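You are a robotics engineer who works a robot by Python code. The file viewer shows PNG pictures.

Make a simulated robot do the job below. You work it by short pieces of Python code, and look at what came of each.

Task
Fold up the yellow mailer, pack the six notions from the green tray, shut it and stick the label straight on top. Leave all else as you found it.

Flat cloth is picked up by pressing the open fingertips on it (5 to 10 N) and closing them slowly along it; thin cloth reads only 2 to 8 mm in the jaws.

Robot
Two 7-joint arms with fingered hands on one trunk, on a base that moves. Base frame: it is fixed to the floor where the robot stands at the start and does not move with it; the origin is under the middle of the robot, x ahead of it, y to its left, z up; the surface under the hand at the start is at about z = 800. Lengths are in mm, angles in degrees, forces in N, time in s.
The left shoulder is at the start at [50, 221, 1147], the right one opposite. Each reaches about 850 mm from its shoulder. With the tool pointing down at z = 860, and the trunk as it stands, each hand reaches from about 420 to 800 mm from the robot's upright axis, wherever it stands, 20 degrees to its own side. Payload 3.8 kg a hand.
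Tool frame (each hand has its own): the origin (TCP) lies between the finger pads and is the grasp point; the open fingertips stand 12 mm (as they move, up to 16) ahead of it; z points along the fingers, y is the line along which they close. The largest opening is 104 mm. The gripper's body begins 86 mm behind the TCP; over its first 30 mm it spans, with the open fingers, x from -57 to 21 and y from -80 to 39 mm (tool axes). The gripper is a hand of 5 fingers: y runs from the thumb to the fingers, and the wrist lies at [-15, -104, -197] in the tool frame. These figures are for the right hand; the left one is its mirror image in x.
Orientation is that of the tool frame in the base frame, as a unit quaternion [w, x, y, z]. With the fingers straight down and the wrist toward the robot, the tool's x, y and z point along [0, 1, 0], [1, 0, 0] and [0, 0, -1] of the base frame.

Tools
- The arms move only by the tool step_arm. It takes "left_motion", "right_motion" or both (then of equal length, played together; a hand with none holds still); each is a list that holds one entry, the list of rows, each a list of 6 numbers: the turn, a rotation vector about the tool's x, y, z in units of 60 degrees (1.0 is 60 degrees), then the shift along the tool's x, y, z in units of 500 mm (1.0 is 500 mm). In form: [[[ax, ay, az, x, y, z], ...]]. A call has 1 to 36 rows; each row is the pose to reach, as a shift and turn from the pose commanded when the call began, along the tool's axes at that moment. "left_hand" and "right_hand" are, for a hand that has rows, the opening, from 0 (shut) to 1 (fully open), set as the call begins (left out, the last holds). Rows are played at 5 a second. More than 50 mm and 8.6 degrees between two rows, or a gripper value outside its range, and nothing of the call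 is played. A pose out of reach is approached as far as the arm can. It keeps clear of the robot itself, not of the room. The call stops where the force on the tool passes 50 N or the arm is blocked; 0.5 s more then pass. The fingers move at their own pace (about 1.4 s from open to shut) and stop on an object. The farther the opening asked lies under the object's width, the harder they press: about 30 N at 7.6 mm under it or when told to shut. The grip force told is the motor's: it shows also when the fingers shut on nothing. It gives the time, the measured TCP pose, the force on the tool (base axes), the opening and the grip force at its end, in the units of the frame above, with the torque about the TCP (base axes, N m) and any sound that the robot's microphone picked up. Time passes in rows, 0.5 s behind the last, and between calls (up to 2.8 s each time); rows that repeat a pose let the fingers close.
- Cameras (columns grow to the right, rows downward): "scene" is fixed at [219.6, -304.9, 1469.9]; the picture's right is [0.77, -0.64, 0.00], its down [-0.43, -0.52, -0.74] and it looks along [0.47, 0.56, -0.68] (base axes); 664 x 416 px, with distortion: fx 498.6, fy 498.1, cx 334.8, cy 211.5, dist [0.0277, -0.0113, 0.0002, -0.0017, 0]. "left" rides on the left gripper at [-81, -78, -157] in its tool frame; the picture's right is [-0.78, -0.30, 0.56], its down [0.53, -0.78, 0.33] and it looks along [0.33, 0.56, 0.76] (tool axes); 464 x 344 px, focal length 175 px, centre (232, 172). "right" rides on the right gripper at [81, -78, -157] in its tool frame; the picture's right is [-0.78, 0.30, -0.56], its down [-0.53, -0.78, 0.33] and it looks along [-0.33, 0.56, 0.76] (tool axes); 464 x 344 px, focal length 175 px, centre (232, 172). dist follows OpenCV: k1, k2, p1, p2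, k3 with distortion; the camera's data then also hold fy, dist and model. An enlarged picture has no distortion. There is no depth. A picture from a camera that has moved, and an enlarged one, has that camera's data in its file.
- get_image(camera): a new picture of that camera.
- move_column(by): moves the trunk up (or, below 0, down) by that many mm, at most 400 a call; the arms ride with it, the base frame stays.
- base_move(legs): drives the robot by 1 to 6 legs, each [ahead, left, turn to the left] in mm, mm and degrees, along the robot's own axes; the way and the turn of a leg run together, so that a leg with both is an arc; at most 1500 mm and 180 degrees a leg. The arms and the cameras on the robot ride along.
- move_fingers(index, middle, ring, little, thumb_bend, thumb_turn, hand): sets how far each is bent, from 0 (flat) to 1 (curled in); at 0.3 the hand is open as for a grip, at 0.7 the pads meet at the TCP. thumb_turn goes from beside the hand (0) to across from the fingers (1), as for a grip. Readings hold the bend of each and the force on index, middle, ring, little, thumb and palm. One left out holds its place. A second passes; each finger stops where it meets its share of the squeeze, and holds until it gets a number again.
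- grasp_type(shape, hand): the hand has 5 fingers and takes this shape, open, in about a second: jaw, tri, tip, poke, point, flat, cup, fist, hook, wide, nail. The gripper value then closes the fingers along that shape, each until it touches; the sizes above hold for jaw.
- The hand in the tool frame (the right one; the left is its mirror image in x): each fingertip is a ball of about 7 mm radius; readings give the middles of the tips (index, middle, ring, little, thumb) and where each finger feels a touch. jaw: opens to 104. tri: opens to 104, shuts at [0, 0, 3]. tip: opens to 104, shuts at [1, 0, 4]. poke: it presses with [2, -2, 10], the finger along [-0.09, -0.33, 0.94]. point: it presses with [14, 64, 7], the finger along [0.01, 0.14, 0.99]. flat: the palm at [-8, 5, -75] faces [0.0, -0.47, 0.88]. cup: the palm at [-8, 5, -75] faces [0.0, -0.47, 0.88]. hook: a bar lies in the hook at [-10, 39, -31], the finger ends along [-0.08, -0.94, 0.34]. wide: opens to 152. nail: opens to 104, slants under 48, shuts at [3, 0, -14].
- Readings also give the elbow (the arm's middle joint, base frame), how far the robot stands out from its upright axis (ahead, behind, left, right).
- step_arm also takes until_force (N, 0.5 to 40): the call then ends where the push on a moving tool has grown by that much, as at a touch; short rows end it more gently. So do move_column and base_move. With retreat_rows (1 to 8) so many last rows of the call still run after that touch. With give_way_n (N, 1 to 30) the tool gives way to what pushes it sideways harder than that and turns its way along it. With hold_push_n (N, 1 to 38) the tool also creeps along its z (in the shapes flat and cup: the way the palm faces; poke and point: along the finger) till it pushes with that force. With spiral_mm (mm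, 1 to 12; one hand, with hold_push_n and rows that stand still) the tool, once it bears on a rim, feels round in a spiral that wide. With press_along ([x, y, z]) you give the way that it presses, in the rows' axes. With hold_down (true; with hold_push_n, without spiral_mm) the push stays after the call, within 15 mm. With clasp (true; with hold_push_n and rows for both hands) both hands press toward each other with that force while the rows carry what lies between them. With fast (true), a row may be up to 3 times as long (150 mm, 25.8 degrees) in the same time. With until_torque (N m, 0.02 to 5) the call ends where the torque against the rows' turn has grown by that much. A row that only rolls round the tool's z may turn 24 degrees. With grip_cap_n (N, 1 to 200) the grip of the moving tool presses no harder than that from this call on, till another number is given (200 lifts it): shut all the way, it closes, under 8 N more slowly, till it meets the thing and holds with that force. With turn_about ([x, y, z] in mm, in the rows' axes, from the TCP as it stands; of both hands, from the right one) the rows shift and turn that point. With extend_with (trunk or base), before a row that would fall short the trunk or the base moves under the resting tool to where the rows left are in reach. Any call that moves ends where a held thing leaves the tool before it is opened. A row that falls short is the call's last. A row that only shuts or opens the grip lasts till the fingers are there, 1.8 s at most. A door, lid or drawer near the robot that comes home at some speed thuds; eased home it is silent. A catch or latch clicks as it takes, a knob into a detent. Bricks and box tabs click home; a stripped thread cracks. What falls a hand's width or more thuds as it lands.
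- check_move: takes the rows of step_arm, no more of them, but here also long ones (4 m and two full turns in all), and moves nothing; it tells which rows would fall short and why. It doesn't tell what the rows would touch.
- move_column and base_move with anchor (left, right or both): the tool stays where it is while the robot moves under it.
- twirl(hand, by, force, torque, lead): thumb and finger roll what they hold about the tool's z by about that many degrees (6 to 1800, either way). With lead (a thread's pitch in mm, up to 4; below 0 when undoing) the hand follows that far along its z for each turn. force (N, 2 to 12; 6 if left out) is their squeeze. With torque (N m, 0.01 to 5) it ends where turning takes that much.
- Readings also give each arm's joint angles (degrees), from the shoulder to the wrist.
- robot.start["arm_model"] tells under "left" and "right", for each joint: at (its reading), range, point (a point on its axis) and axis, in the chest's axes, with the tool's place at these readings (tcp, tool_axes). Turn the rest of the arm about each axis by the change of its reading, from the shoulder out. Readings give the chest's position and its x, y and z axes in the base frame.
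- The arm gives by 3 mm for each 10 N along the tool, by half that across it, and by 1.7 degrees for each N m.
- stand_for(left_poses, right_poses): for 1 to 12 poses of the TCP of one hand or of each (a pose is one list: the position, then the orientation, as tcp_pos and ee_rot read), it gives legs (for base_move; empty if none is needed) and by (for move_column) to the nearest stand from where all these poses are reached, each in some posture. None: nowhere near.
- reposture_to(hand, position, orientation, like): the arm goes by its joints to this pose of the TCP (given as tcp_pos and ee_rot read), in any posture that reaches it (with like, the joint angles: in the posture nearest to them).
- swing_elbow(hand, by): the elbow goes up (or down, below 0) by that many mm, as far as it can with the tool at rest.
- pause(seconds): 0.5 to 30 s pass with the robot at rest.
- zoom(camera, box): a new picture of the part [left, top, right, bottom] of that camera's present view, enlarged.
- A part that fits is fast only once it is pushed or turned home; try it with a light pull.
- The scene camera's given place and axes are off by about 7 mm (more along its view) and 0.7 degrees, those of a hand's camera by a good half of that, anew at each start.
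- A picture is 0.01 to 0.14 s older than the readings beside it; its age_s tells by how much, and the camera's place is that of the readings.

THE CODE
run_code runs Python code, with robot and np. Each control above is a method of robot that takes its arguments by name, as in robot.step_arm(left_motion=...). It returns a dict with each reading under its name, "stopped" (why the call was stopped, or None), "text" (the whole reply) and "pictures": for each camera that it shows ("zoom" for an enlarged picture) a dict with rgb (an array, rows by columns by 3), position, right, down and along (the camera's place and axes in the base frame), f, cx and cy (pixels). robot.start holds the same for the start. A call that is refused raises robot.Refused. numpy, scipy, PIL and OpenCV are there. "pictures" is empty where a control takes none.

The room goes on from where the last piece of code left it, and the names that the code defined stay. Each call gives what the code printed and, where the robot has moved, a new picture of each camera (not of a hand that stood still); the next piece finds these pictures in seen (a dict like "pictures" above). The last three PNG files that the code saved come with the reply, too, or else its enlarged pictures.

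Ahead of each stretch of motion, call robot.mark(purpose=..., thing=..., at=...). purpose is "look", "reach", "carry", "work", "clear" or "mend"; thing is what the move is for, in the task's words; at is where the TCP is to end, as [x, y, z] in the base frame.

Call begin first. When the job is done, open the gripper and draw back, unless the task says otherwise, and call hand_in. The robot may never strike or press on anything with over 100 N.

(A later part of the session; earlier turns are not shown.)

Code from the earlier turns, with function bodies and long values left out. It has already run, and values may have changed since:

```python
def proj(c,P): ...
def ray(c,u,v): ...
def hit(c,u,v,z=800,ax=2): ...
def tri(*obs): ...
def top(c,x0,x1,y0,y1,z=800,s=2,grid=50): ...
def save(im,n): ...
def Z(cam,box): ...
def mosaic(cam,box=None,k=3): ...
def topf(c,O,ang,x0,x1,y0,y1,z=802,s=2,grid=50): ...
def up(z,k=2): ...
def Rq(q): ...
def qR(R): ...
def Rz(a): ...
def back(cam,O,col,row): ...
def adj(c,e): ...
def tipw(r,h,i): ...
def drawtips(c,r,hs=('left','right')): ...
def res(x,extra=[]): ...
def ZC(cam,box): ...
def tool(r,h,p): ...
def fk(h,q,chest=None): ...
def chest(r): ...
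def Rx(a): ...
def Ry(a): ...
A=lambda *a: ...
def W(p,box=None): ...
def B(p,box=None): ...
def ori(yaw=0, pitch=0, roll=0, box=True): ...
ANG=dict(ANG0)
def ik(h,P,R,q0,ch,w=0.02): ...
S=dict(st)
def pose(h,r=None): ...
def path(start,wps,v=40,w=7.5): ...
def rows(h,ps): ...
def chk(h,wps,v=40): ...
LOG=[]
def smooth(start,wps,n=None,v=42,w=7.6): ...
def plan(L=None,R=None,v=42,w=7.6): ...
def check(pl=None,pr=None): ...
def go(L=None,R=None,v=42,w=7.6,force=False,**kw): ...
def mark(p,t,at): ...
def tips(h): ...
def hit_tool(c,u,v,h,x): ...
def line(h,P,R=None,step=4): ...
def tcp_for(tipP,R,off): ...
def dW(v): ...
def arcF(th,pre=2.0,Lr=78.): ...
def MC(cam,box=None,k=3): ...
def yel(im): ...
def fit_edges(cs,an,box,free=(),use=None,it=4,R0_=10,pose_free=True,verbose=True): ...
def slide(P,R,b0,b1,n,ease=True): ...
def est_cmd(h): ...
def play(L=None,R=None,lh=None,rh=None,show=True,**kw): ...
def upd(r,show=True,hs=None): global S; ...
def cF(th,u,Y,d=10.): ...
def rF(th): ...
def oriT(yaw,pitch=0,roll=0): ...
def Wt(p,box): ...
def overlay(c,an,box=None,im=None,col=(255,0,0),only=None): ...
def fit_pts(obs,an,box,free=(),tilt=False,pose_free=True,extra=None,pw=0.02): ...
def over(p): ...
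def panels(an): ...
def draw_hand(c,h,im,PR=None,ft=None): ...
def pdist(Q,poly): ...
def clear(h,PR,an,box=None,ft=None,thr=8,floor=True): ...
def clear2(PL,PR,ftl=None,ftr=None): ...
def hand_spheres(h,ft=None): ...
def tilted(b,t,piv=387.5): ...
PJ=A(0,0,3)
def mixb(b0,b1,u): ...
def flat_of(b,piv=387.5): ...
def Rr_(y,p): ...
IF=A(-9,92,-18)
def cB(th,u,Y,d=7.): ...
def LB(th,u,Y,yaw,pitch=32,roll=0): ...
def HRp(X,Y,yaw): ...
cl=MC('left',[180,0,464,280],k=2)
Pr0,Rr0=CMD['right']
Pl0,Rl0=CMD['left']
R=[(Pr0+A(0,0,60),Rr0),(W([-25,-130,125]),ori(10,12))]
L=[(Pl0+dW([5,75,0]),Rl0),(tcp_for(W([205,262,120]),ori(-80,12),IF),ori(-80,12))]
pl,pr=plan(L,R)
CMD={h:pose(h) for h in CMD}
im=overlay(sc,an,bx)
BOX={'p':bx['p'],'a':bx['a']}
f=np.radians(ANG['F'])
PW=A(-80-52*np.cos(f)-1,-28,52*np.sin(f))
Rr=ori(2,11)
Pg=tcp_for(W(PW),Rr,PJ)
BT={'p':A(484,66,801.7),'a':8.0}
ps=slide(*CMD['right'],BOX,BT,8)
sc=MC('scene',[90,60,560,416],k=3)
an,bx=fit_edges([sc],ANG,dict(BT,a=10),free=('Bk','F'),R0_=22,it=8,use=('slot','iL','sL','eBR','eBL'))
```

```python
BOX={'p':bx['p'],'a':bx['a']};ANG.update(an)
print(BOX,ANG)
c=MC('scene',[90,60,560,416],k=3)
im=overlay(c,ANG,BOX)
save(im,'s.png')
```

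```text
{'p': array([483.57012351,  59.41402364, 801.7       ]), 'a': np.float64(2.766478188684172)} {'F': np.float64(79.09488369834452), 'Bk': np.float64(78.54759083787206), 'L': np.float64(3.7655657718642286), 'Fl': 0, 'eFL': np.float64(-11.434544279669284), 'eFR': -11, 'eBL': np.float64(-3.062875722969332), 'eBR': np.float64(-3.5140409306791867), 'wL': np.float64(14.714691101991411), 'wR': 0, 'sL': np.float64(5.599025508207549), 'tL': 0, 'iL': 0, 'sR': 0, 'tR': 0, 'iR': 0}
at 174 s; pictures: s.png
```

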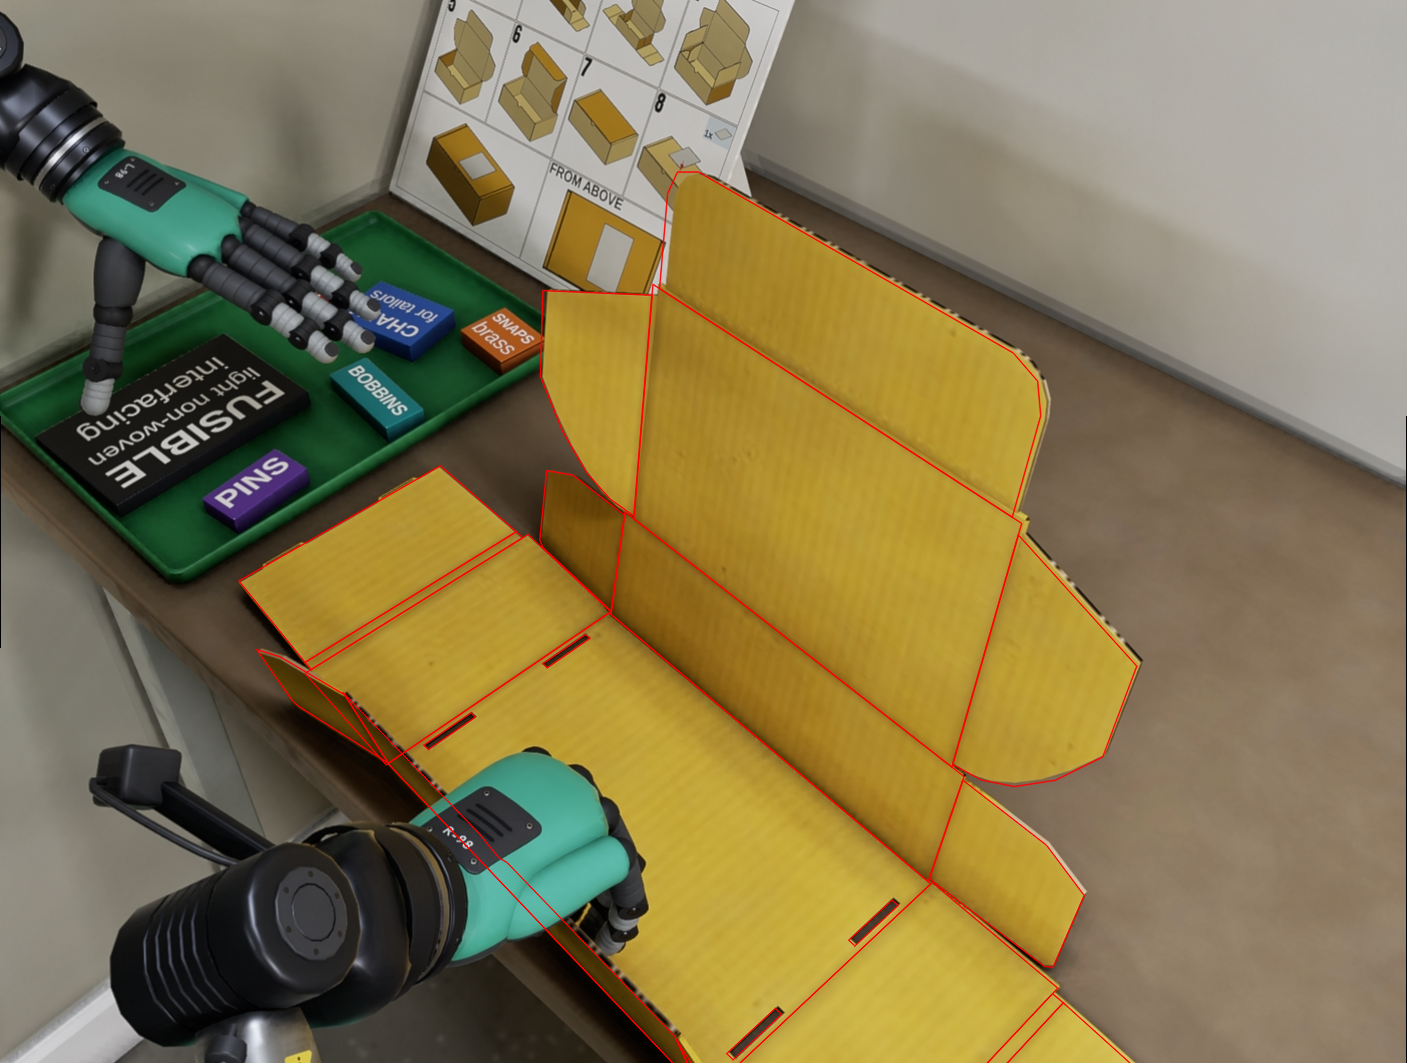

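```python
def ear_pt(name,e,wall,rho,z,off=9.5):
    # ball centre on the outer face of an ear, box frame, at height z
    s=1 if name[2]=='L' else -1
    if name[1]=='F': M=Ry(wall)@Rx(s*e);o=A(-80,s*126.3,0);ua=M@A(-1,0,0)
    else: M=Ry(-wall)@Rx(s*e);o=A(80,s*126.3,0);ua=M@A(1,0,0)
    p=o*0.9963+M@A(0,s*rho,-off);return p+ua*(z-p[2])/ua[2]
for e in(-11,20,45,70,90,110,125,135): print(e,np.round(ear_pt('eFL',e,79,58,20)),np.round(ear_pt('eBL',e,79,58,20)))
JR=np.array([[6,59,3],[-11,59,4],[-28,60,0],[-43,57,-19],[0,-60,2]],float)
for r in LOG:
    if r.get('right_shape')=='nail' or r.get('left_shape') in('tip','nail'): print(r.get('right_fingertips'));break
print([ (r['clock'],r['right_still pressing with'],np.round(r['right_tcp_pos']),r['right_finger forces']) for r in LOG if 'right_still pressing with' in r][:3])
ch=chest() if callable(chest) else chest
for yaw,p in((62,(-5,-45,11)),(55,(0,-45,11)),(45,(0,-40,11)),(35,(0,-40,11))):
    R=ori(yaw,0.5);P=W(p);q,e=ik('right',P,R,np.array(S['right_joint angles']),ch)
    print(yaw,np.round(q),round(e,1),clear('right',(P,R),ANG,ft=JR,thr=14,floor=False),np.round([B(P+R@t) for t in JR])[:,:2].tolist())
```

```text
-11 [-104.  181.   20.] [104. 181.  20.]
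20 [-72. 184.  20.] [ 72. 184.  20.]
45 [-49. 174.  20.] [ 49. 174.  20.]
70 [-31. 155.  20.] [ 31. 155.  20.]
90 [-25. 135.  20.] [ 25. 135.  20.]
110 [-25. 115.  20.] [ 25. 115.  20.]
125 [-30. 100.  20.] [ 30. 100.  20.]
135 [-35.  92.  20.] [35. 92. 20.]
[[1.3, 58.1, 3.4], [-9.5, -3.0, -43.3], [-24.5, -7.5, -49.9], [-35.8, -9.9, -55.3], [0.1, -58.5, 1.4]]
[(110.1, 28, array([483., -54., 815.]), [0.0, 23.1, 0.0, 0.1, 0.1, 0.1]), (111.4, 30, array([482., -54., 813.]), [0.0, 23.6, 0.0, 0.0, 5.6, 0.0]), (112.1, 30, array([482., -55., 813.]), [0.0, 21.1, 0.0, 0.0, 7.8, 0.0])]
Traceback (most recent call last):
  File "code79", line 12, in <module>
    ch=chest() if callable(chest) else chest
       ~~~~~^^
TypeError: chest() missing 1 required positional argument: 'r'
at 174 s; pictures: none, as the robot has not moved
```

```python
ch=chest(S)
for r in LOG:
    for h in('left','right'):
        if h+'_still pressing with' in r and r.get(h+'_finger forces') and sum(r[h+'_finger forces'])>20:
            Rr=Rq(r[h+'_ee_rot']);print(r['clock'],h,r[h+'_still pressing with'],np.round(r[h+'_tcp_pos']),r[h+'_finger forces'],'pitch',round(float(np.degrees(np.arcsin(Rr[2,1]))),1),'roll',round(float(np.degrees(np.arcsin(Rr[2,0]))),1),r[h+'_gripper_width'])
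for yaw,p in((62,(-5,-45,11)),(55,(0,-45,11)),(45,(0,-40,11)),(35,(0,-40,11))):
    R=ori(yaw,0.5);P=W(p);q,e=ik('right',P,R,np.array(S['right_joint angles']),ch)
    print(yaw,np.round(q),round(e,1),clear('right',(P,R),ANG,ft=JR,thr=14,floor=False),np.round([B(P+R@t) for t in JR])[:,:2].tolist())
```

```text
19.7 left 24 [585. 180. 813.] [0.0, 22.9, 0.0, 0.1, 1.1, 0.1] pitch 1.3 roll 0.8 101.0
22.3 left 24 [584. 180. 812.] [0.0, 22.7, 0.1, 0.0, 1.0, 0.0] pitch 1.4 roll 0.9 101.9
24.5 left 24 [583. 182. 814.] [0.0, 21.8, 0.0, 0.1, 0.8, 0.1] pitch 1.5 roll 0.9 97.4
30.0 left 24 [587. 181. 813.] [0.0, 21.8, 0.0, 0.0, 3.7, 0.1] pitch 1.2 roll 1.1 95.4
56.3 left 32 [538. 170. 813.] [0.0, 15.8, 0.0, 0.0, 12.3, 0.1] pitch 1.2 roll 0.7 95.9
58.3 left 32 [538. 169. 812.] [0.0, 16.8, 0.0, 0.0, 12.9, 0.1] pitch 1.7 roll 0.9 95.9
60.1 left 32 [538. 168. 813.] [0.0, 19.0, 0.0, 0.0, 12.7, 0.1] pitch 1.9 roll 1.0 95.9
62.2 left 32 [536. 169. 812.] [0.0, 18.3, 0.1, 0.0, 12.9, 0.1] pitch 1.7 roll 1.6 94.4
64.3 left 32 [538. 170. 813.] [0.1, 17.4, 0.0, 0.0, 12.7, 0.0] pitch 2.0 roll 1.8 95.4
68.6 left 32 [538. 170. 813.] [0.0, 23.5, 0.0, 0.0, 10.9, 0.1] pitch 2.5 roll 1.1 98.3
70.5 left 32 [537. 171. 811.] [0.0, 23.6, 0.0, 0.0, 10.1, 0.1] pitch 2.5 roll 1.0 98.2
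110.1 right 28 [483. -54. 815.] [0.0, 23.1, 0.0, 0.1, 0.1, 0.1] pitch -0.3 roll -1.2 94.4
111.4 right 30 [482. -54. 813.] [0.0, 23.6, 0.0, 0.0, 5.6, 0.0] pitch 2.2 roll -1.1 94.5
112.1 right 30 [482. -55. 813.] [0.0, 21.1, 0.0, 0.0, 7.8, 0.0] pitch 1.8 roll -1.0 93.1
113.0 right 30 [483. -55. 813.] [0.1, 22.5, 0.1, 0.1, 6.4, 0.0] pitch 1.6 roll -1.1 93.6
114.3 right 30 [482. -55. 813.] [0.2, 23.3, 0.0, 0.0, 6.9, 0.1] pitch 2.3 roll -1.1 92.8
117.5 right 30 [481. -54. 812.] [0.0, 21.5, 0.0, 0.1, 7.4, 0.1] pitch 1.5 roll -1.1 91.1
118.6 right 30 [482. -53. 814.] [0.1, 21.4, 0.0, 0.0, 7.8, 0.0] pitch 2.0 roll -1.0 91.4
119.4 right 30 [482. -53. 813.] [0.0, 20.5, 0.1, 0.0, 8.2, 0.1] pitch 1.6 roll -1.1 91.7
122.3 right 30 [482. -53. 813.] [0.0, 20.5, 0.0, 0.0, 8.1, 0.0] pitch 1.5 roll -1.0 91.2
123.2 right 30 [482. -53. 813.] [0.0, 21.1, 0.1, 0.0, 7.2, 0.1] pitch 1.6 roll -1.1 91.6
126.1 right 30 [482. -53. 813.] [0.1, 20.8, 0.0, 0.1, 7.5, 0.1] pitch 1.4 roll -1.0 91.2
127.4 right 30 [482. -53. 814.] [0.1, 19.0, 0.1, 0.0, 9.4, 0.0] pitch 1.7 roll -0.9 91.2
129.5 right 30 [482. -53. 814.] [0.0, 18.3, 0.1, 0.1, 10.3, 0.0] pitch 1.7 roll -1.1 91.2
131.4 right 26 [ 475. -129.  814.] [0.0, 13.2, 0.0, 0.0, 12.0, 0.1] pitch 0.8 roll -0.8 89.4
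144.5 right 34 [ 504. -204.  813.] [0.0, 17.9, 0.0, 0.0, 16.9, 0.1] pitch 2.2 roll -0.8 93.6
147.7 right 34 [ 506. -204.  811.] [0.1, 15.7, 0.1, 0.0, 18.0, 0.0] pitch 2.1 roll -0.8 94.9
149.6 right 34 [ 507. -204.  811.] [0.1, 18.2, 0.0, 0.1, 14.8, 0.1] pitch 2.5 roll -0.9 94.9
153.2 right 34 [ 507. -204.  811.] [0.1, 16.5, 0.0, 0.0, 16.0, 0.1] pitch 2.5 roll -0.9 95.0
159.2 right 34 [ 505. -204.  812.] [0.0, 18.1, 0.0, 0.1, 15.7, 0.0] pitch 2.5 roll -0.8 94.2
161.4 right 34 [ 505. -204.  812.] [0.0, 18.3, 0.1, 0.1, 15.5, 0.0] pitch 2.4 roll -0.7 94.2
62 [ 44.  19. -37.  89.  52. -74. -26.] 0.0 {'f0-base': -1, 'f1-base': -2, 'f2-base': 2, 'th-base': -1} [[17.0, 10.0], [32.0, 2.0], [48.0, -5.0], [60.0, -15.0], [-33.0, -98.0]]
55 [ 44.  21. -39.  91.  49. -71. -17.] 0.0 {'f0-base': -1, 'f1-base': -2, 'f2-base': 2, 'th-base': -1, 'f3-Bk': 8} [[29.0, 7.0], [43.0, -3.0], [57.0, -12.0], [68.0, -23.0], [-34.0, -94.0]]
45 [ 44.  22. -42.  94.  42. -69.  -2.] 0.0 {'f0-base': -1, 'f1-base': -2, 'f2-base': 2, 'th-base': -1, 'f2-Bk': 10, 'f3-Bk': 5} [[37.0, 6.0], [50.0, -6.0], [62.0, -17.0], [71.0, -30.0], [-42.0, -82.0]]
35 [ 44.  22. -44.  97.  34. -70.  11.] 0.0 {'f0-base': -1, 'f1-base': -2, 'f2-base': 2, 'th-base': -1, 'f2-Bk': 7, 'f3-Bk': 5} [[45.0, -1.0], [55.0, -15.0], [65.0, -29.0], [71.0, -43.0], [-49.0, -74.0]]
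at 174 s; pictures: none, as the robot has not moved
```

```python
mark('reach','front-left ear of the mailer',W((-45,183,14)))
r=upd(robot.grasp_type(shape='tip',hand='left'),hs=['left']);print(S['left_fingertips'],S['left_bend'])
TL=np.array(S['left_fingertips'],float)
print(CMD['left'][0],pose('left')[0],CMD['right'][0],pose('right')[0])
```

```text
t 174.8 stopped: None
  left box [-3.7, 396.4, 81.0] F [0.4, 0.1, 0.8] w 93.1 ff [0.1, 0.0, 0.0, 0.0, 0.1, 0.1] q [44, 45, -1, 62, 86, -95, -75]
[[-0.2, 59.6, 1.6], [9.5, -4.2, -41.6], [24.8, -6.9, -49.5], [37.5, -8.2, -57.1], [-2.8, -58.6, 2.4]] [0.3, 0.9, 0.92, 0.93, 0.34, 0.98]
[461.4 455.6 882.1] [460.7 455.2 882.7] [397.37961819  25.53095346 855.70585636] [396.4  26.5 857.7]
at 175 s; pictures: scene, left
```

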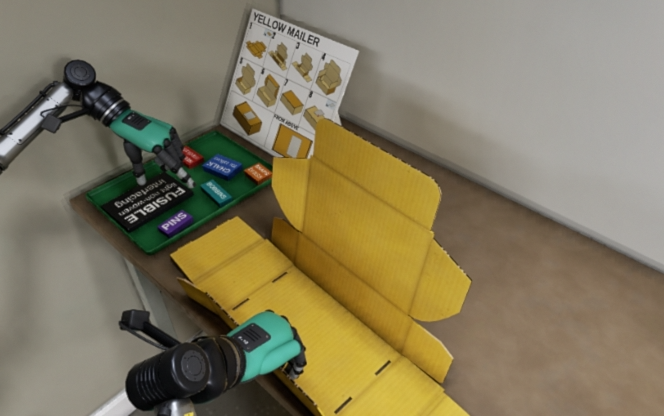

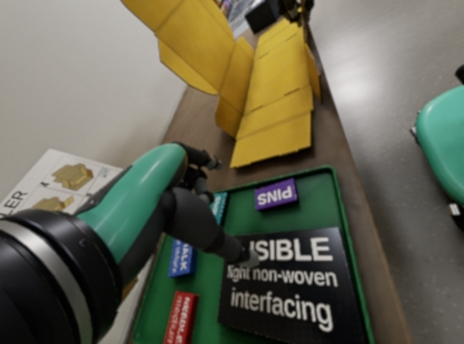

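```python
def tipft(o,h='left'):
    f=np.array([[-1,0,0],[9.5,-4,-42],[24.8,-7,-49.5],[37,-8,-57],[-1,0,0]],float)
    y=7.5+51.5*o;f[0,1]=y;f[4,1]=-y;f[0,2]=f[4,2]=2.5+3*4*o*(1-o)
    if h=='right':f[:,0]*=-1
    return f
def clr(h,PR,an,ft,skip=(),thr=10,box=None):
    box=box or BOX;N,P,r=hand_spheres(h,ft);Pw=P@PR[1].T+PR[0];o={};N=list(N)
    for k in range(4):
        for j in(7,8):N[k*9+j]='t%d'%k
    N[45]='tt';N[44]='tt'
    for n,poly in panels(an).items():
        if n.startswith('slot'):continue
        d=pdist(Pw,Wt(poly,box))-r-1
        for k,dd in zip(N,d):
            if dd<thr and k not in skip:o[k+'-'+n]=min(o.get(k+'-'+n,99),round(float(dd)))
    for k,q,rr in zip(N,Pw,r):
        dy=q[1]-(384+0.1*(q[0]-370));z0=828 if dy>-rr*0.6 and 345-rr<q[0]<710+rr else(800 if q[0]+rr*.6>391.5-0.118*q[1] else 0)
        dd=q[2]-rr-z0
        if dd<thr and k not in skip:o[k+'-floor']=min(o.get(k+'-floor',99),round(float(dd)))
    return o
an0=dict(ANG,sL=0)
for o in(1,.6,.4):
  for yaw,roll in((0,0),(0,-15),(0,-25),(-20,-15),(-20,-25)):
    R=ori(yaw,-5,roll);ft=tipft(o);P=tcp_for(W(ear_pt('eFL',-11,79,60,16)),R,ft[4])
    q,e=ik('left',P,R,np.array(S['left_joint angles']),ch)
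    print(o,yaw,roll,clr('left',(P,R),an0,ft,skip=('t0','f0'),thr=8),np.round(B(P+R@ft[0])),np.round(q),round(e))
```

```text
1 0 0 {'th-eFL': -8, 'tt-eFL': -6} [ 14. 183.   6.] [ 18.  16.  -9. 115.  11. -90.  15.] 0
1 0 -15 {'th-eFL': -7, 'tt-eFL': -6} [ 14. 183.   6.] [ 16.  12.   2. 113.  23. -87.  12.] 0
1 0 -25 {'th-eFL': -6, 'tt-eFL': -7} [ 14. 183.   6.] [ 14.  10.   7. 111.  32. -85.  11.] 0
1 -20 -15 {'th-eFL': -6, 'tt-eFL': -7} [  6. 143.   6.] [ 20.  20.  -4. 108.  40. -86.   0.] 0
1 -20 -25 {'th-eFL': -5, 'tt-eFL': -7} [  6. 143.   6.] [ 21.  22.  -1. 103.  51. -85.   0.] 0
0.6 0 0 {'th-eFL': -9, 'tt-eFL': -2} [-27. 183.   9.] [ 15.  15.  -8. 119.  10. -92.  14.] 0
0.6 0 -15 {'th-eFL': -9, 'tt-eFL': -2} [-27. 183.   9.] [ 12.  11.   3. 118.  23. -89.  11.] 0
0.6 0 -25 {'th-eFL': -10, 'tt-eFL': -3} [-27. 183.   9.] [ 11.   9.   9. 116.  32. -87.  10.] 0
0.6 -20 -15 {'th-eFL': -9, 'tt-eFL': -3} [-32. 157.   9.] [ 17.  21.  -2. 112.  41. -88.  -0.] 0
0.6 -20 -25 {'th-eFL': -8, 'tt-eFL': -4} [-32. 157.   9.] [ 17.  22.   1. 107.  52. -86.   0.] 0
0.4 0 0 {'th-eFL': -9, 'tt-eFL': 0} [-48. 183.  11.] [ 13.  15.  -8. 122.  10. -93.  14.] 0
0.4 0 -15 {'th-eFL': -11, 'tt-eFL': -1} [-48. 183.  11.] [ 11.  10.   4. 120.  23. -90.  11.] 0
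0.4 0 -25 {'th-eFL': -11, 'tt-eFL': -1} [-48. 183.  11.] [  9.   8.  10. 118.  32. -88.  10.] 0
0.4 -20 -15 {'th-eFL': -9, 'tt-eFL': -2} [-51. 164.  11.] [ 15.  21.  -0. 114.  41. -88.  -0.] 0
0.4 -20 -25 {'th-eFL': -10, 'tt-eFL': -3} [-51. 164.  11.] [ 15.  22.   3. 109.  52. -87.   0.] 0
at 175 s; pictures: none, as the robot has not moved
```

```python
mark('reach','back-left ear of the mailer',W((70,275,0)))
r=upd(robot.move_fingers(hand='left',index=0,middle=1,ring=0,little=1,thumb_bend=0.9,thumb_turn=0),hs=['left']);print(S['left_fingertips'],S['left_bend'])
c=MC('scene',[60,70,260,220],k=2);save(draw_hand(c,'left',c['rgb'].copy()),'s.png')
```

```text
t 176.1 stopped: None
  left box [-3.7, 396.4, 80.9] F [0.2, 0.7, 0.9] w 48.8 ff [0.0, 0.1, 0.0, 0.0, 0.0, 0.1] q [44, 45, -1, 62, 86, -95, -76]
[[-11.3, 84.1, -11.2], [8.4, -8.4, -57.9], [26.6, 10.7, -21.6], [35.2, -9.0, -67.0], [-27.0, 22.0, -17.2]] [0.12, 1.0, 0.75, 1.0, 0.94, 0.81]
at 176 s; pictures: scene, left, s.png
```

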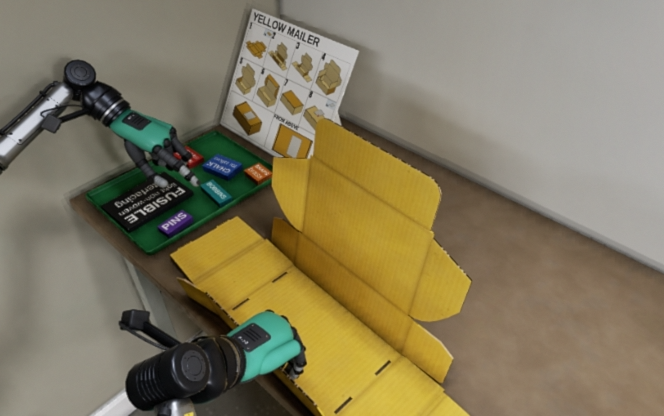

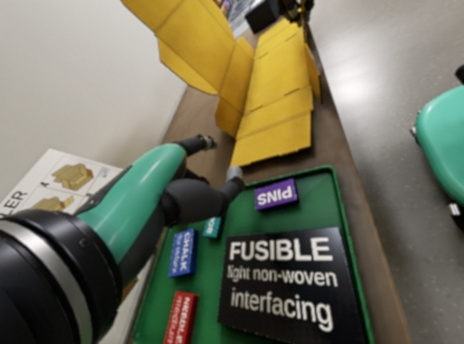

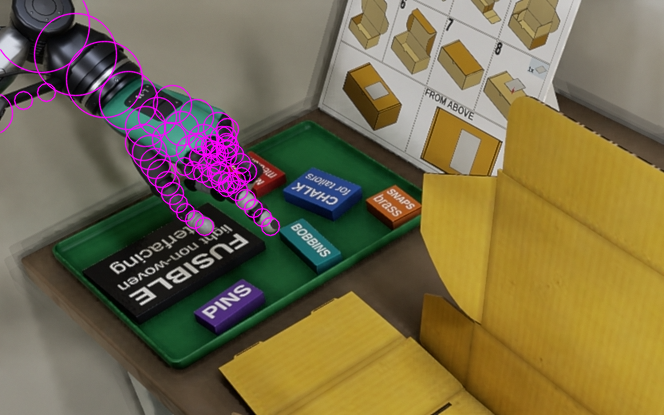

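```python
def sweep(h,ps,an,ft,skip=(),thr=6,box=None):
    o={}
    for i,p in enumerate(ps):
        for k,v in clr(h,p,an[i] if isinstance(an,list) else an,ft,skip,thr,box).items():
            if v<o.get(k,(99,))[0]:o[k]=(v,i)
    return o
wp=[(W((-89,-29,72)),ori(8,9)),(W((-78,-34,104)),ori(20,2)),(W((-36,-48,100)),ori(48,0)),(W((-10,-55,58)),ori(61,0.5)),(W((-8,-55,17)),ori(62,0.5))]
_,pr=plan(R=wp);pr=[CMD['right']]+pr
print(len(pr),sweep('right',pr,ANG,JR),check(None,pr))
mark('reach','base of the mailer, to hold it down',wp[-1][0])
r=play(R=pr,rh=1,grip_cap_n=200,show='both')
print(S['left_fingertips'],S['left_bend'])
```

```text
11 {'t0-base': (5, 10), 't1-base': (4, 10), 'tt-base': (5, 10)} every row is in reach
t 183.6 stopped: None
  left box [-3.4, 396.5, 80.7] F [0.1, 0.3, 0.3] w 60.7 ff [0.0, 0.0, 0.0, 0.0, 0.0, 0.0] q [44, 45, -1, 62, 86, -95, -75]
  right box [-7.8, -54.3, 17.5] F [-0.5, 0.0, -0.2] w 97.9 ff [0.1, 0.0, 0.0, 0.0, 0.1, 0.1] q [46, 24, -40, 92, 56, -72, -23]
[[-12.6, 95.6, -24.7], [8.4, -8.4, -57.9], [31.9, 97.7, -23.8], [35.2, -9.0, -67.0], [-43.4, 27.1, -27.9]] [0.0, 1.0, 0.0, 1.0, 0.97, 0.64]
at 184 s; pictures: scene, right, left
```

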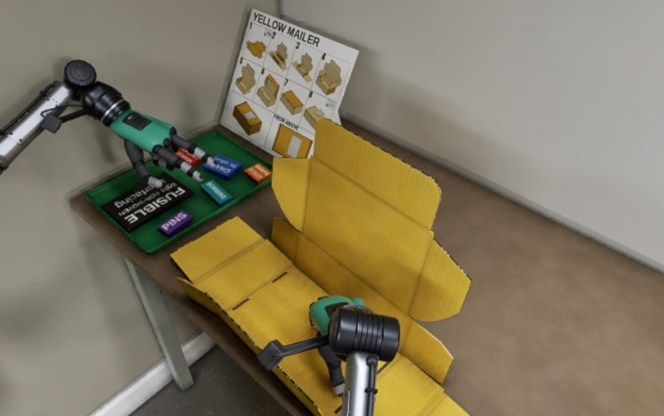

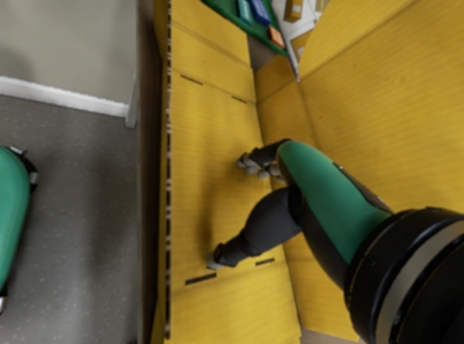

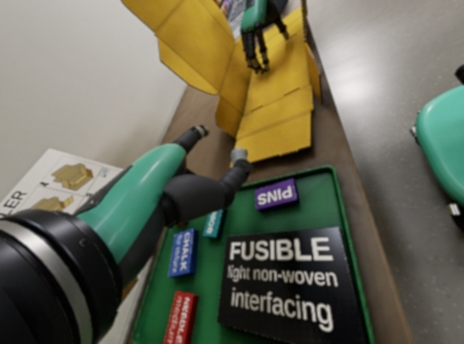

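```python
mark('work','base of the mailer, held down',W((-8,-55,11)))
P=W((-8,-55,12));R=ori(62,0.8)
r=play(R=[(P,R)]*7,hold_push_n=30,hold_down=True)
print(S.get('right_still pressing with'),tips('right'))
mark('reach','back-left ear of the mailer',W((70,275,0)))
r=upd(robot.move_fingers(hand='left',thumb_turn=0,thumb_bend=0.9),hs=['left','right']);print(S['left_fingertips'],S['left_bend'])
c=MC('scene',[90,60,560,416],k=3)
an,bx=fit_edges([c],ANG,BOX,free=('F','Bk','L','eFL','eBL','wL','sL'),R0_=8)
save(overlay(c,an,bx),'s.png')
```

```text
t 185.5 stopped: None
  right box [-8.2, -53.9, 10.3] F [-2.8, -4.5, 31.9] w 95.1 ff [0.1, 15.5, 0.0, 0.0, 16.0, 0.1] q [45, 24, -40, 91, 56, -69, -24]
   right off last row by [  0.4   1.9 -11.3] 1.7
30 [[  14.5    1.4    9.6]
 [  27.9   -6.7    9.4]
 [  44.8  -15.1   12.6]
 [  55.8  -24.9   31.6]
 [ -36.9 -107.     7.9]]
t 187.6 stopped: None
  left box [-3.4, 397.1, 82.3] F [0.0, 0.1, -0.1] w 60.3 ff [0.0, 0.0, 0.1, 0.0, 0.1, 0.0] q [45, 45, -2, 61, 86, -95, -76]
  right box [-8.6, -54.2, 10.5] F [-5.1, -6.0, 29.4] w 95.1 ff [0.0, 15.1, 0.0, 0.1, 14.7, 0.0] q [45, 24, -40, 91, 56, -69, -25]
[[-12.6, 95.6, -24.7], [8.4, -8.4, -57.9], [31.9, 97.7, -23.8], [35.2, -9.0, -67.0], [-40.2, 27.1, -26.7]] [0.0, 1.0, 0.0, 1.0, 0.96, 0.62]
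box [483.2   58.81   2.99] {'F': np.float64(79.0), 'Bk': np.float64(78.2), 'L': np.float64(3.6), 'eFL': np.float64(-11.0), 'eBL': np.float64(-3.1), 'wL': np.float64(13.6), 'sL': np.float64(6.1)} n 302 med 0.28
at 188 s; pictures: scene, right, s.png
```

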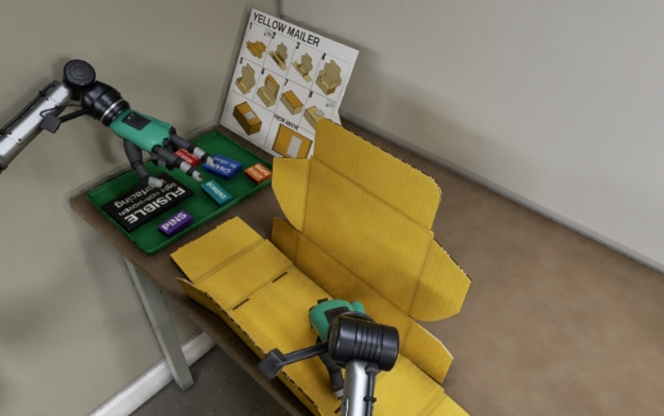

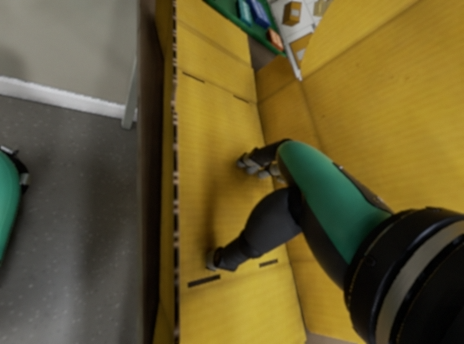

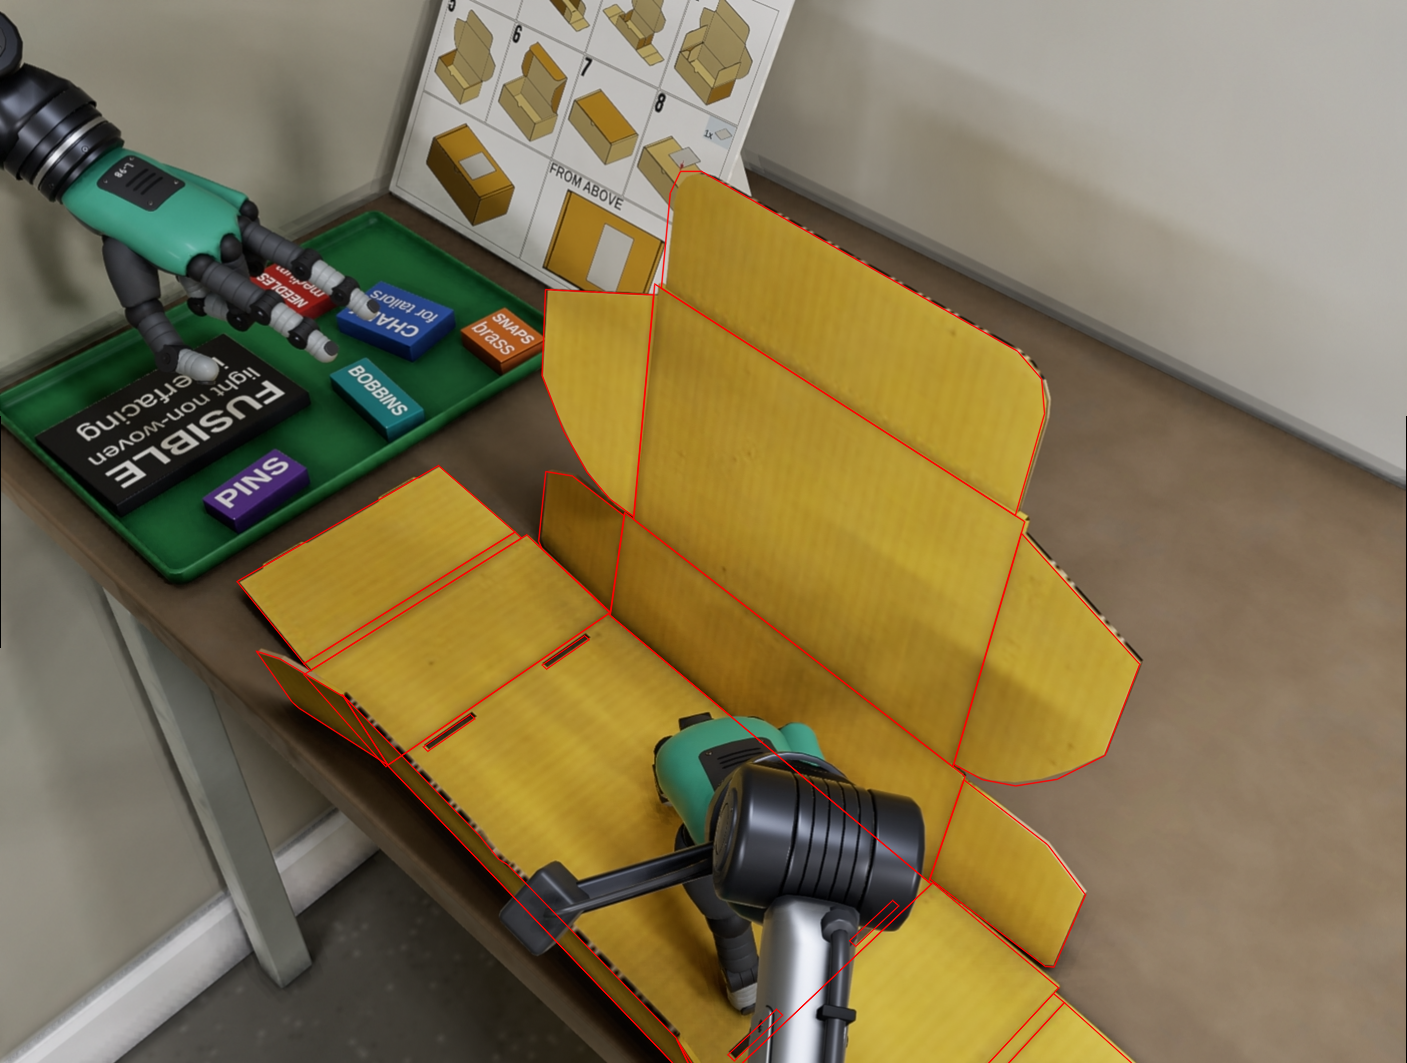

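```python
BOX={'p':bx['p'],'a':bx['a']};ANG.update(an)
last=None
for r in LOG:
    if 'left_bend' in r:
        k=(r['left_shape'],tuple(np.round(r['left_bend'][4:],1)))
        if k!=last: print(r['clock'],r['left_shape'],r['left_bend'],r['left_fingertips'][4],r['left_finger forces'][4], r['text'].split('\n')[0][:80])
        last=k
print(LOG[-1]['text'][:1500])
```

```text
0.9 jaw [0.3, 0.3, 0.3, 0.3, 0.3, 0.97] [0.4, -59.4, 2.3] 0.0 clock: 0.9
8.9 jaw [0.3, 0.3, 0.3, 0.3, 0.37, 0.97] [0.0, -56.8, 1.9] 1.0 clock: 8.9
19.7 jaw [0.3, 0.31, 0.3, 0.3, 0.32, 0.97] [0.1, -60.5, 1.5] 1.1 clock: 19.7
24.5 jaw [0.3, 0.3, 0.3, 0.3, 0.35, 0.97] [0.0, -58.9, 1.0] 0.8 clock: 24.5
42.3 jaw [0.3, 0.31, 0.3, 0.3, 0.3, 0.97] [0.3, -60.3, 2.2] 0.1 clock: 42.3
54.8 jaw [0.3, 0.28, 0.3, 0.3, 0.37, 0.97] [-0.1, -57.6, 0.5] 9.0 clock: 54.8
68.6 jaw [0.3, 0.31, 0.3, 0.3, 0.34, 1.0] [-1.3, -59.0, 0.9] 10.9 clock: 68.6
73.5 flat [0.04, 0.02, 0.03, 0.02, 0.33, 0.2] [-48.2, 50.9, -43.7] 0.0 clock: 73.5
76.4 flat [0.01, 0.0, 0.0, 0.02, 0.32, 0.0] [-40.3, 57.0, -47.3] 0.0 clock: 76.4
98.7 flat [0.02, 0.0, 0.0, 0.01, 0.7, 0.0] [-40.5, 55.4, -47.1] 0.1 clock: 98.7
104.0 fingers [0.01, 0.01, 0.0, 0.0, 0.87, 0.0] [-58.1, 39.4, -52.4] 0.1 clock: 104.0
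107.3 fingers [0.01, 0.01, 0.0, 0.0, 0.29, 0.0] [-108.1, -36.7, -85.8] 0.1 clock: 107.3
108.8 fingers [0.02, 0.03, 0.0, 0.0, 0.03, 0.04] [-106.5, -47.5, -90.6] 0.5 clock: 108.8
110.1 fingers [0.05, 0.01, 0.0, 0.0, 0.0, 0.19] [-102.0, -56.1, -76.7] 1.1 clock: 110.1
119.4 fingers [0.09, 0.0, 0.0, 0.01, 0.13, 0.25] [-94.7, -59.4, -54.1] 1.5 clock: 119.4
122.3 fingers [0.09, 0.01, 0.0, 0.0, 0.11, 0.27] [-95.1, -59.5, -55.2] 0.9 clock: 122.3
123.2 fingers [0.11, 0.01, 0.0, 0.0, 0.27, 0.3] [-89.7, -53.7, -42.0] 1.1 clock: 123.2
126.1 fingers [0.12, 0.01, 0.0, 0.01, 0.27, 0.36] [-86.8, -58.7, -39.4] 0.8 clock: 126.1
127.4 fingers [0.04, 0.01, 0.0, 0.01, 0.32, 0.56] [-65.0, -48.7, -13.0] 0.2 clock: 127.4
174.8 tip [0.3, 0.9, 0.92, 0.93, 0.34, 0.98] [-2.8, -58.6, 2.4] 0.1 clock: 174.8
176.1 fingers [0.12, 1.0, 0.75, 1.0, 0.94, 0.81] [-27.0, 22.0, -17.2] 0.0 clock: 176.1
183.6 fingers [0.0, 1.0, 0.0, 1.0, 0.97, 0.64] [-43.4, 27.1, -27.9] 0.0 clock: 183.6
clock: 187.6
left_tcp_pos: [461.0, 455.9, 884.0]
left_ee_rot: [0.101, 0.965, 0.239, 0.027]
left_ft_force: [0.0, 0.1, -0.1]
left_mean force: [-0.03, 0.06, 0.1]
left_wrist_torque: [0.01, 0.0, 0.05]
left_gripper_width: 60.3
left_grasp_force: 0.0
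left_shape: fingers
left_bend: [0.0, 1.0, 0.0, 1.0, 0.96, 0.62]
left_finger forces: [0.0, 0.0, 0.1, 0.0, 0.1, 0.0]
left_fingertips: [[-12.6, 95.6, -24.7], [8.4, -8.4, -57.9], [31.9, 97.7, -23.8], [35.2, -9.0, -67.0], [-40.2, 27.1, -26.7]]
left_joint angles: [44.9, 44.9, -1.5, 61.2, 85.7, -95.1, -76.0]
left_elbow: [114.9, 450.9, 996.8]
right_tcp_pos: [477.6, 4.9, 812.2]
right_ee_rot: [0.011, 0.217, 0.976, 0.013]
right_ft_force: [-4.8, -6.2, 29.4]
right_mean force: [-4.28, -6.07, 30.77]
right_still pressing with: 30
right_wrist_torque: [-0.1, 0.0, 0.18]
right_gripper_width: 95.1
right_grasp_force: 0.0
right_shape: jaw
right_bend: [0.3, 0.3, 0.3, 0.3, 0.38, 0.97]
right_finger forces: [0.0, 15.1, 0.0, 0.1, 14.7, 0.0]
right_fingertips: [[6.3, 59.4, 2.4], [-11.2, 58.4, 4.8], [-28.3, 59.3, 0.1], [-43.0, 56.5, -18.7], [0.1, -60.4, 0.5]]
right_touch: [-, [-7.2, 61.8, 10.6], -, -, [3.0, -65.8, 7.1]]
right_joint angles: [44.8, 24.1, -40.1, 91.3, 56.0, -69.4, -24.7]
right_elbow: [188.1, -294.9, 940.7]
trunk travel left (down, up): [-225.0, 232.0]
robot x, y, heading: [-59.5, 14.4, 2.8]
stands out: [620.0, 362.0, 610.0, 401.0]
chest position: [-52.4, 12.7, 1152.6]
chest axes: [[0.9892, 0.0507, -0.1378], [-0.0511, 0.9987, 0.0005], [0.1376, 0.0066, 0.9
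at 188 s; pictures: none, as the robot has not moved
```

```python
FK=np.array(S['left_fingertips'],float);ch=chest(S)
def forkpose(name,e,wall,rho,z,yaw,pitch,roll,fi,ft,off=9.5):
    R=ori(yaw,pitch,roll);return tcp_for(W(ear_pt(name,e,wall,rho,z,off)),R,ft[fi]),R
q=np.array(S['left_joint angles'])
BKP=[(-3,78,62,11.5,-88,4,4),(22,80,62,12,-86,4,4),(45,80,60,20,-80,0,3),(70,79,60,27,-72,-2,0),(90,77,59,30,-66,-2,0),(110,75,58,32,-60,-2,0),(130,73,58,32,-55,-2,0)]
for a in BKP:
    PR=forkpose('eBL',*a,2,FK);q,e=ik('left',*PR,q,ch);an_=dict(ANG,sL=0,eBL=a[0],Bk=a[1])
    print(a[0],clr('left',PR,an_,FK,thr=7),np.round(q),round(e),clear2(PR,pose('right')),np.round([B(PR[0]+PR[1]@FK[i]) for i in(0,2,4)]).tolist())
FRP=[(-11,79,62,12,-100,0,-8),(22,81,62,12,-100,0,-8),(45,81,60,20,-100,0,-5),(70,79,60,27,-100,0,0),(90,77,59,30,-100,0,0),(110,75,58,32,-100,0,0),(130,73,58,32,-100,0,0)]
for a in FRP:
    PR=forkpose('eFL',*a,0,FK);q,e=ik('left',*PR,q,ch);an_=dict(ANG,sL=0,eFL=a[0],F=a[1],eBL=65)
    print(a[0],clr('left',PR,an_,FK,thr=7),np.round(q),round(e),clear2(PR,pose('right')),np.round([B(PR[0]+PR[1]@FK[i]) for i in(0,2,4)]).tolist())
```

```text
-3 {'f2-eBL': -4, 't2-eBL': -3, 't0-sL': 0, 'th-iL': 1, 'tt-iL': -5, 't0-floor': 2, 't2-floor': 5, 'th-floor': 4, 'tt-floor': -2} [  66.   24.  -20.   28.   71.  -90. -104.] 0 ('f0', 'f0', 172) [[51.0, 188.0, 9.0], [95.0, 187.0, 12.0], [21.0, 255.0, 4.0]]
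22 {'f2-eBL': 3, 't2-eBL': 0, 't0-sL': 0, 't2-sL': 2, 'th-iL': 2, 'tt-iL': -5, 't0-floor': 3, 't2-floor': 5, 'th-floor': 5, 'tt-floor': -2} [ 51.  30. -16.  52.  74. -91. -93.] 0 ('f0', 'f0', 167) [[23.0, 186.0, 10.0], [67.0, 187.0, 12.0], [-10.0, 252.0, 5.0]]
45 {'f2-eBL': 6, 't2-eBL': 0} [ 40.  34. -13.  73.  72. -90. -76.] 0 ('f0', 'f0', 151) [[3.0, 169.0, 19.0], [47.0, 175.0, 20.0], [-36.0, 232.0, 19.0]]
70 {'t2-eBL': 0} [ 33.  35. -11.  87.  69. -89. -60.] 0 ('f0', 'f0', 128) [[-12.0, 143.0, 28.0], [31.0, 155.0, 27.0], [-60.0, 200.0, 32.0]]
90 {'t2-eBL': 0} [ 29.  34. -11.  95.  65. -87. -49.] 0 ('f0', 'f0', 106) [[-15.0, 119.0, 31.0], [26.0, 135.0, 30.0], [-68.0, 170.0, 35.0]]
110 {'t2-eBL': 0} [ 26.  32. -12. 101.  59. -85. -40.] 0 ('f0', 'f0', 82) [[-11.0, 94.0, 33.0], [28.0, 115.0, 32.0], [-69.0, 140.0, 37.0]]
130 {'t2-eBL': 0} [ 26.  29. -14. 103.  54. -83. -32.] 0 ('f0', 'f0', 58) [[-1.0, 72.0, 33.0], [37.0, 96.0, 32.0], [-63.0, 112.0, 37.0]]
-11 {'f0-eFL': -8, 't0-eFL': -6, 't2-sL': -5, 't0-floor': 5, 't2-floor': -2} [  39.   34.  -13.   73.   74. -109.  -87.] 0 ('f2', 'f0', 172) [[-104.0, 185.0, 12.0], [-61.0, 175.0, 5.0], [-118.0, 257.0, 18.0]]
22 {'f0-eFL': -3, 't0-eFL': -2, 't0-sL': 2, 't2-sL': -5, 't0-floor': 5, 't2-floor': -2} [  49.   31.  -17.   59.   71. -109.  -92.] 0 ('f2', 'f0', 162) [[-67.0, 187.0, 12.0], [-24.0, 177.0, 5.0], [-82.0, 259.0, 18.0]]
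45 {'f0-eFL': 3, 't0-eFL': 0, 't2-sL': 6} [  51.   29.  -18.   57.   70. -107.  -93.] 0 ('f2', 'f0', 147) [[-47.0, 175.0, 20.0], [-4.0, 165.0, 15.0], [-62.0, 247.0, 24.0]]
70 {'t0-eFL': 0, 'f2-eBL': -4, 't2-eBL': -5} [  51.   28.  -17.   60.   70. -103.  -93.] 0 ('f2', 'f0', 128) [[-31.0, 155.0, 27.0], [13.0, 145.0, 26.0], [-46.0, 228.0, 29.0]]
90 {'t0-eFL': 0, 'f2-eBL': -9} [  52.   26.  -18.   60.   69. -103.  -91.] 0 ('f2', 'f0', 108) [[-26.0, 135.0, 30.0], [17.0, 126.0, 29.0], [-41.0, 208.0, 32.0]]
110 {'t0-eFL': 0, 'f2-eBL': -7} [  51.   25.  -18.   63.   69. -102.  -88.] 0 ('f2', 'f0', 88) [[-28.0, 115.0, 32.0], [15.0, 105.0, 31.0], [-44.0, 187.0, 34.0]]
130 {'t0-eFL': 0, 'f2-eBL': 5, 'f3-eBL': -7, 'palm-eBL': 2} [  49.   24.  -19.   68.   69. -102.  -85.] 0 ('f2', 'f0', 70) [[-37.0, 96.0, 32.0], [7.0, 86.0, 31.0], [-52.0, 168.0, 34.0]]
at 188 s; pictures: none, as the robot has not moved
```

```python
def fp(p,yaw,pitch,roll,fi,ft):
    R=ori(yaw,pitch,roll);return tcp_for(W(p),R,ft[fi]),R
app=[fp((104,245,62),-80,5,3,2,FK),fp((110,208,34),-86,4,4,2,FK),fp((107,192,13),-86,4,4,2,FK)]
BKP=[(2,79,66,11.5,-86,4,4),(24,81,65,12,-85,4,4),(46,81,62,19,-80,1,3),(70,79,60,26,-72,-2,0),(90,77,59,30,-66,-2,0),(110,75,58,32,-60,-2,0),(129,73,58,32,-55,-2,0)]
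arc=[forkpose('eBL',*a,2,FK) for a in BKP]
p1=smooth(CMD['left'],app,v=30);p2=smooth(p1[-1],arc,v=14,w=5)
print(len(p1),len(p2),sweep('left',p1,ANG,FK),check(p1+p2))
mark('reach','back-left ear of the mailer',app[-1][0])
r=play(L=p1+p2[:0],show='both');print(tips('left'))
```

```text
7 17 {'th-iL': (-7, 6), 'tt-iL': (-4, 6), 't0-sL': (-6, 6), 't0-tL': (3, 6), 'f1-iL': (1, 6), 't0-floor': (4, 6), 'th-floor': (6, 6), 'tt-floor': (-1, 6)} every row is in reach
t 191.8 stopped: None
  left box [70.1, 282.2, -14.8] F [-0.0, -0.1, 2.9] w 61.2 ff [0.0, 0.0, 0.0, 0.0, 2.6, 0.1] q [66, 24, -20, 28, 71, -89, -102]
  right box [-8.2, -53.7, 10.5] F [-3.3, -5.4, 29.3] w 94.6 ff [0.0, 14.6, 0.0, 0.0, 14.7, 0.0] q [45, 24, -40, 91, 56, -69, -25]
   left off last row by [-0.1 -3.1  4.1] 0.6
[[ 62.4 187.9  16. ]
 [ 73.2 295.2  42.8]
 [106.8 189.1  18.6]
 [ 99.1 298.5  53.8]
 [ 27.7 256.3  12.6]]
at 192 s; pictures: scene, left
```

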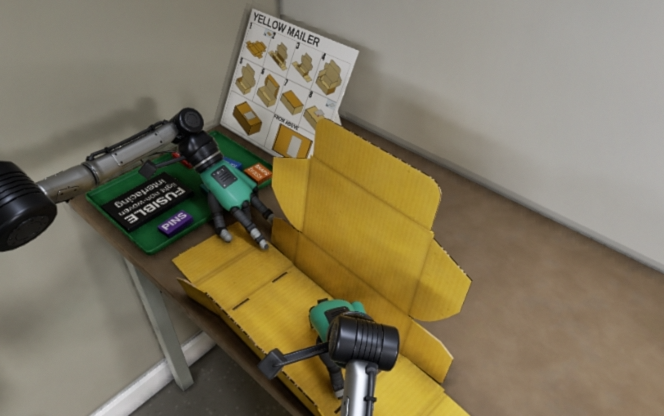

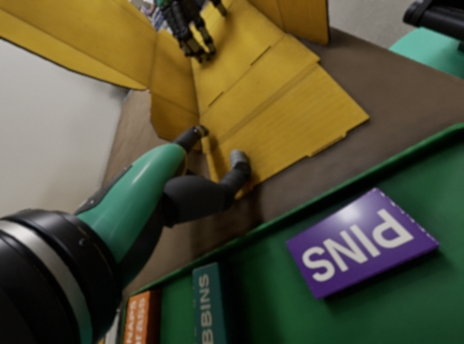

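```python
c=MC('scene',[160,170,330,320],k=2)
an,bx=fit_edges([c],dict(ANG,sL=1),BOX,free=('sL','eBL','eFL'),use=('sL','iL','tL','eBL','eFL','slot'),R0_=6,pose_free=False)
save(overlay(c,an,bx),'s.png');print(S['left_touch'],pose('left')[0],CMD['left'][0],p1[-1][0])
```

```text
box [483.2   58.81   2.99] {'sL': np.float64(1.0), 'eBL': np.float64(-3.1), 'eFL': np.float64(-11.4)} n 8 med 0.0
[None, None, None, None, [-42.0, 24.1, -18.4]] [538.5 344.3 786.9] [538.53629642 344.28707802 786.03586268] [538.4680022  347.40193012 781.98079154]
at 194 s; pictures: s.png
```

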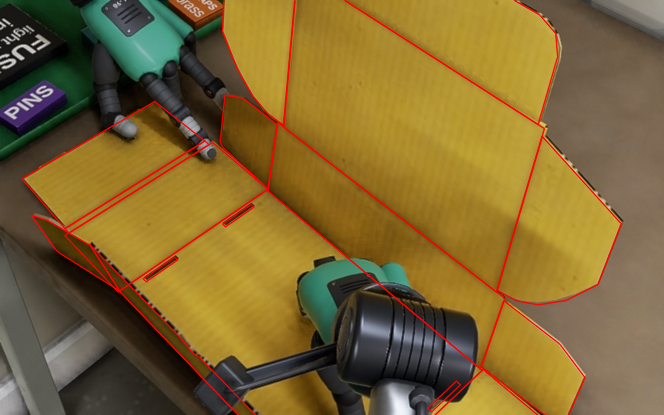

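```python
r=robot.get_image(camera='left');print([k for k in r]);print(r['text'][:900])
print(LOG[-1]['text'][:1200])
```

```text
['stopped', 'text', 'taken', 'pictures']
taken
clock: 191.8
left_tcp_pos: [538.5, 344.3, 786.9]
left_ee_rot: [0.035, 0.997, 0.063, 0.04]
left_ft_force: [0.0, -0.1, 2.9]
left_wrist_torque: [-0.03, 0.12, 0.04]
left_gripper_width: 61.2
left_grasp_force: 1.9
left_shape: fingers
left_bend: [0.0, 1.0, 0.0, 1.0, 0.93, 0.66]
left_finger forces: [0.0, 0.0, 0.0, 0.0, 2.6, 0.1]
left_fingertips: [[-12.6, 95.6, -24.7], [8.4, -8.4, -57.9], [31.9, 97.7, -23.8], [35.2, -9.0, -67.0], [-42.1, 24.8, -28.9]]
left_touch: [-, -, -, -, [-42.0, 24.1, -18.4]]
left_joint angles: [66.2, 24.5, -20.1, 27.7, 71.4, -88.6, -102.5]
left_elbow: [217.5, 360.6, 1027.0]
right_tcp_pos: [477.8, 4.8, 812.2]
right_ee_rot: [0.012, 0.217, 0.976, 0.013]
right_ft_force: [-3.0, -5.6, 29.3]
right_still pressing with: 30
right_wrist_torque: [-0.13, -0.05, 0.16]
right_gripper_width: 94.6
right_grasp_force: 0.0
right_shape: jaw
right_bend: [0.3, 0.3, 0.3, 0.3, 0.38, 0.97]
right_finger forces: [0.0, 14.6, 0.0, 0.0, 14.7, 0.0]
right_fingertips: [[6.3, 59.4, 2.4], [-11.2, 58.4, 4.8], [-28.3, 59.3, 0.1], [-43.0, 56.5, -18.7], [0.2, -60.5, 0.5]]
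right_touch: [-, [-7.5, 62.3, 11.2], -, -, [4.1, -65.6, 7.0]]
right_joint angles: [44.8, 24.1, -40.1, 91.2, 56.0, -69.4, -24.7]
right_elbo
at 196 s; pictures: none, as the robot has not moved
```

```python
BKP=[(2,79,64,17.8,-86,4,4),(24,81,64,18,-85,4,4),(46,81,62,22,-80,1,3),(70,79,60,27,-72,-2,0),(90,77,59,30,-66,-2,0),(110,75,58,32,-60,-2,0),(129,73,58,32,-55,-2,0)]
arc=[forkpose('eBL',*a,2,FK) for a in BKP]
p2=smooth(CMD['left'],arc,v=13,w=5);print(len(p2),check(p2))
mark('work','back-left ear of the mailer, folded in',arc[-1][0])
r=play(L=p2,show='both');print(tips('left'),S['left_touch'])
c=MC('scene',[90,60,560,416],k=3)
an,bx=fit_edges([c],dict(ANG,eBL=120),BOX,free=('F','Bk','L','eFL','sL'),use=('slot','F','Bk','L','Fl','sL','iL','sR','eFL','eBR','wR'),R0_=10)
save(overlay(c,an,bx),'s.png')
```

```text
18 every row is in reach
t 201.9 stopped: None
  left box [-47.4, 161.1, 9.8] F [0.4, 1.9, -0.7] w 72.7 ff [0.0, 0.0, 1.0, 0.1, 0.1, 0.0] q [27, 33, -17, 104, 57, -80, -31]
  right box [-6.7, -53.7, 11.0] F [-3.8, -5.6, 28.5] w 95.1 ff [0.1, 16.7, 0.0, 0.1, 12.7, 0.1] q [45, 24, -40, 91, 56, -69, -25]
   left off last row by [-0.9  1.7 -1.6] 0.4
[[ -2.7  74.8  31.3]
 [-44.2 171.1  68. ]
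 [ 44.7 105.9  31.6]
 [-22.4 186.7  77.1]
 [-77.8 101.2  66.7]] [None, None, [40.7, 105.7, -25.1], None, None]
box [484.    59.51   2.82] {'F': np.float64(73.1), 'Bk': np.float64(64.2), 'L': np.float64(7.5), 'eFL': np.float64(-13.2), 'sL': np.float64(4.7)} n 326 med 0.46
at 202 s; pictures: scene, left, s.png
```

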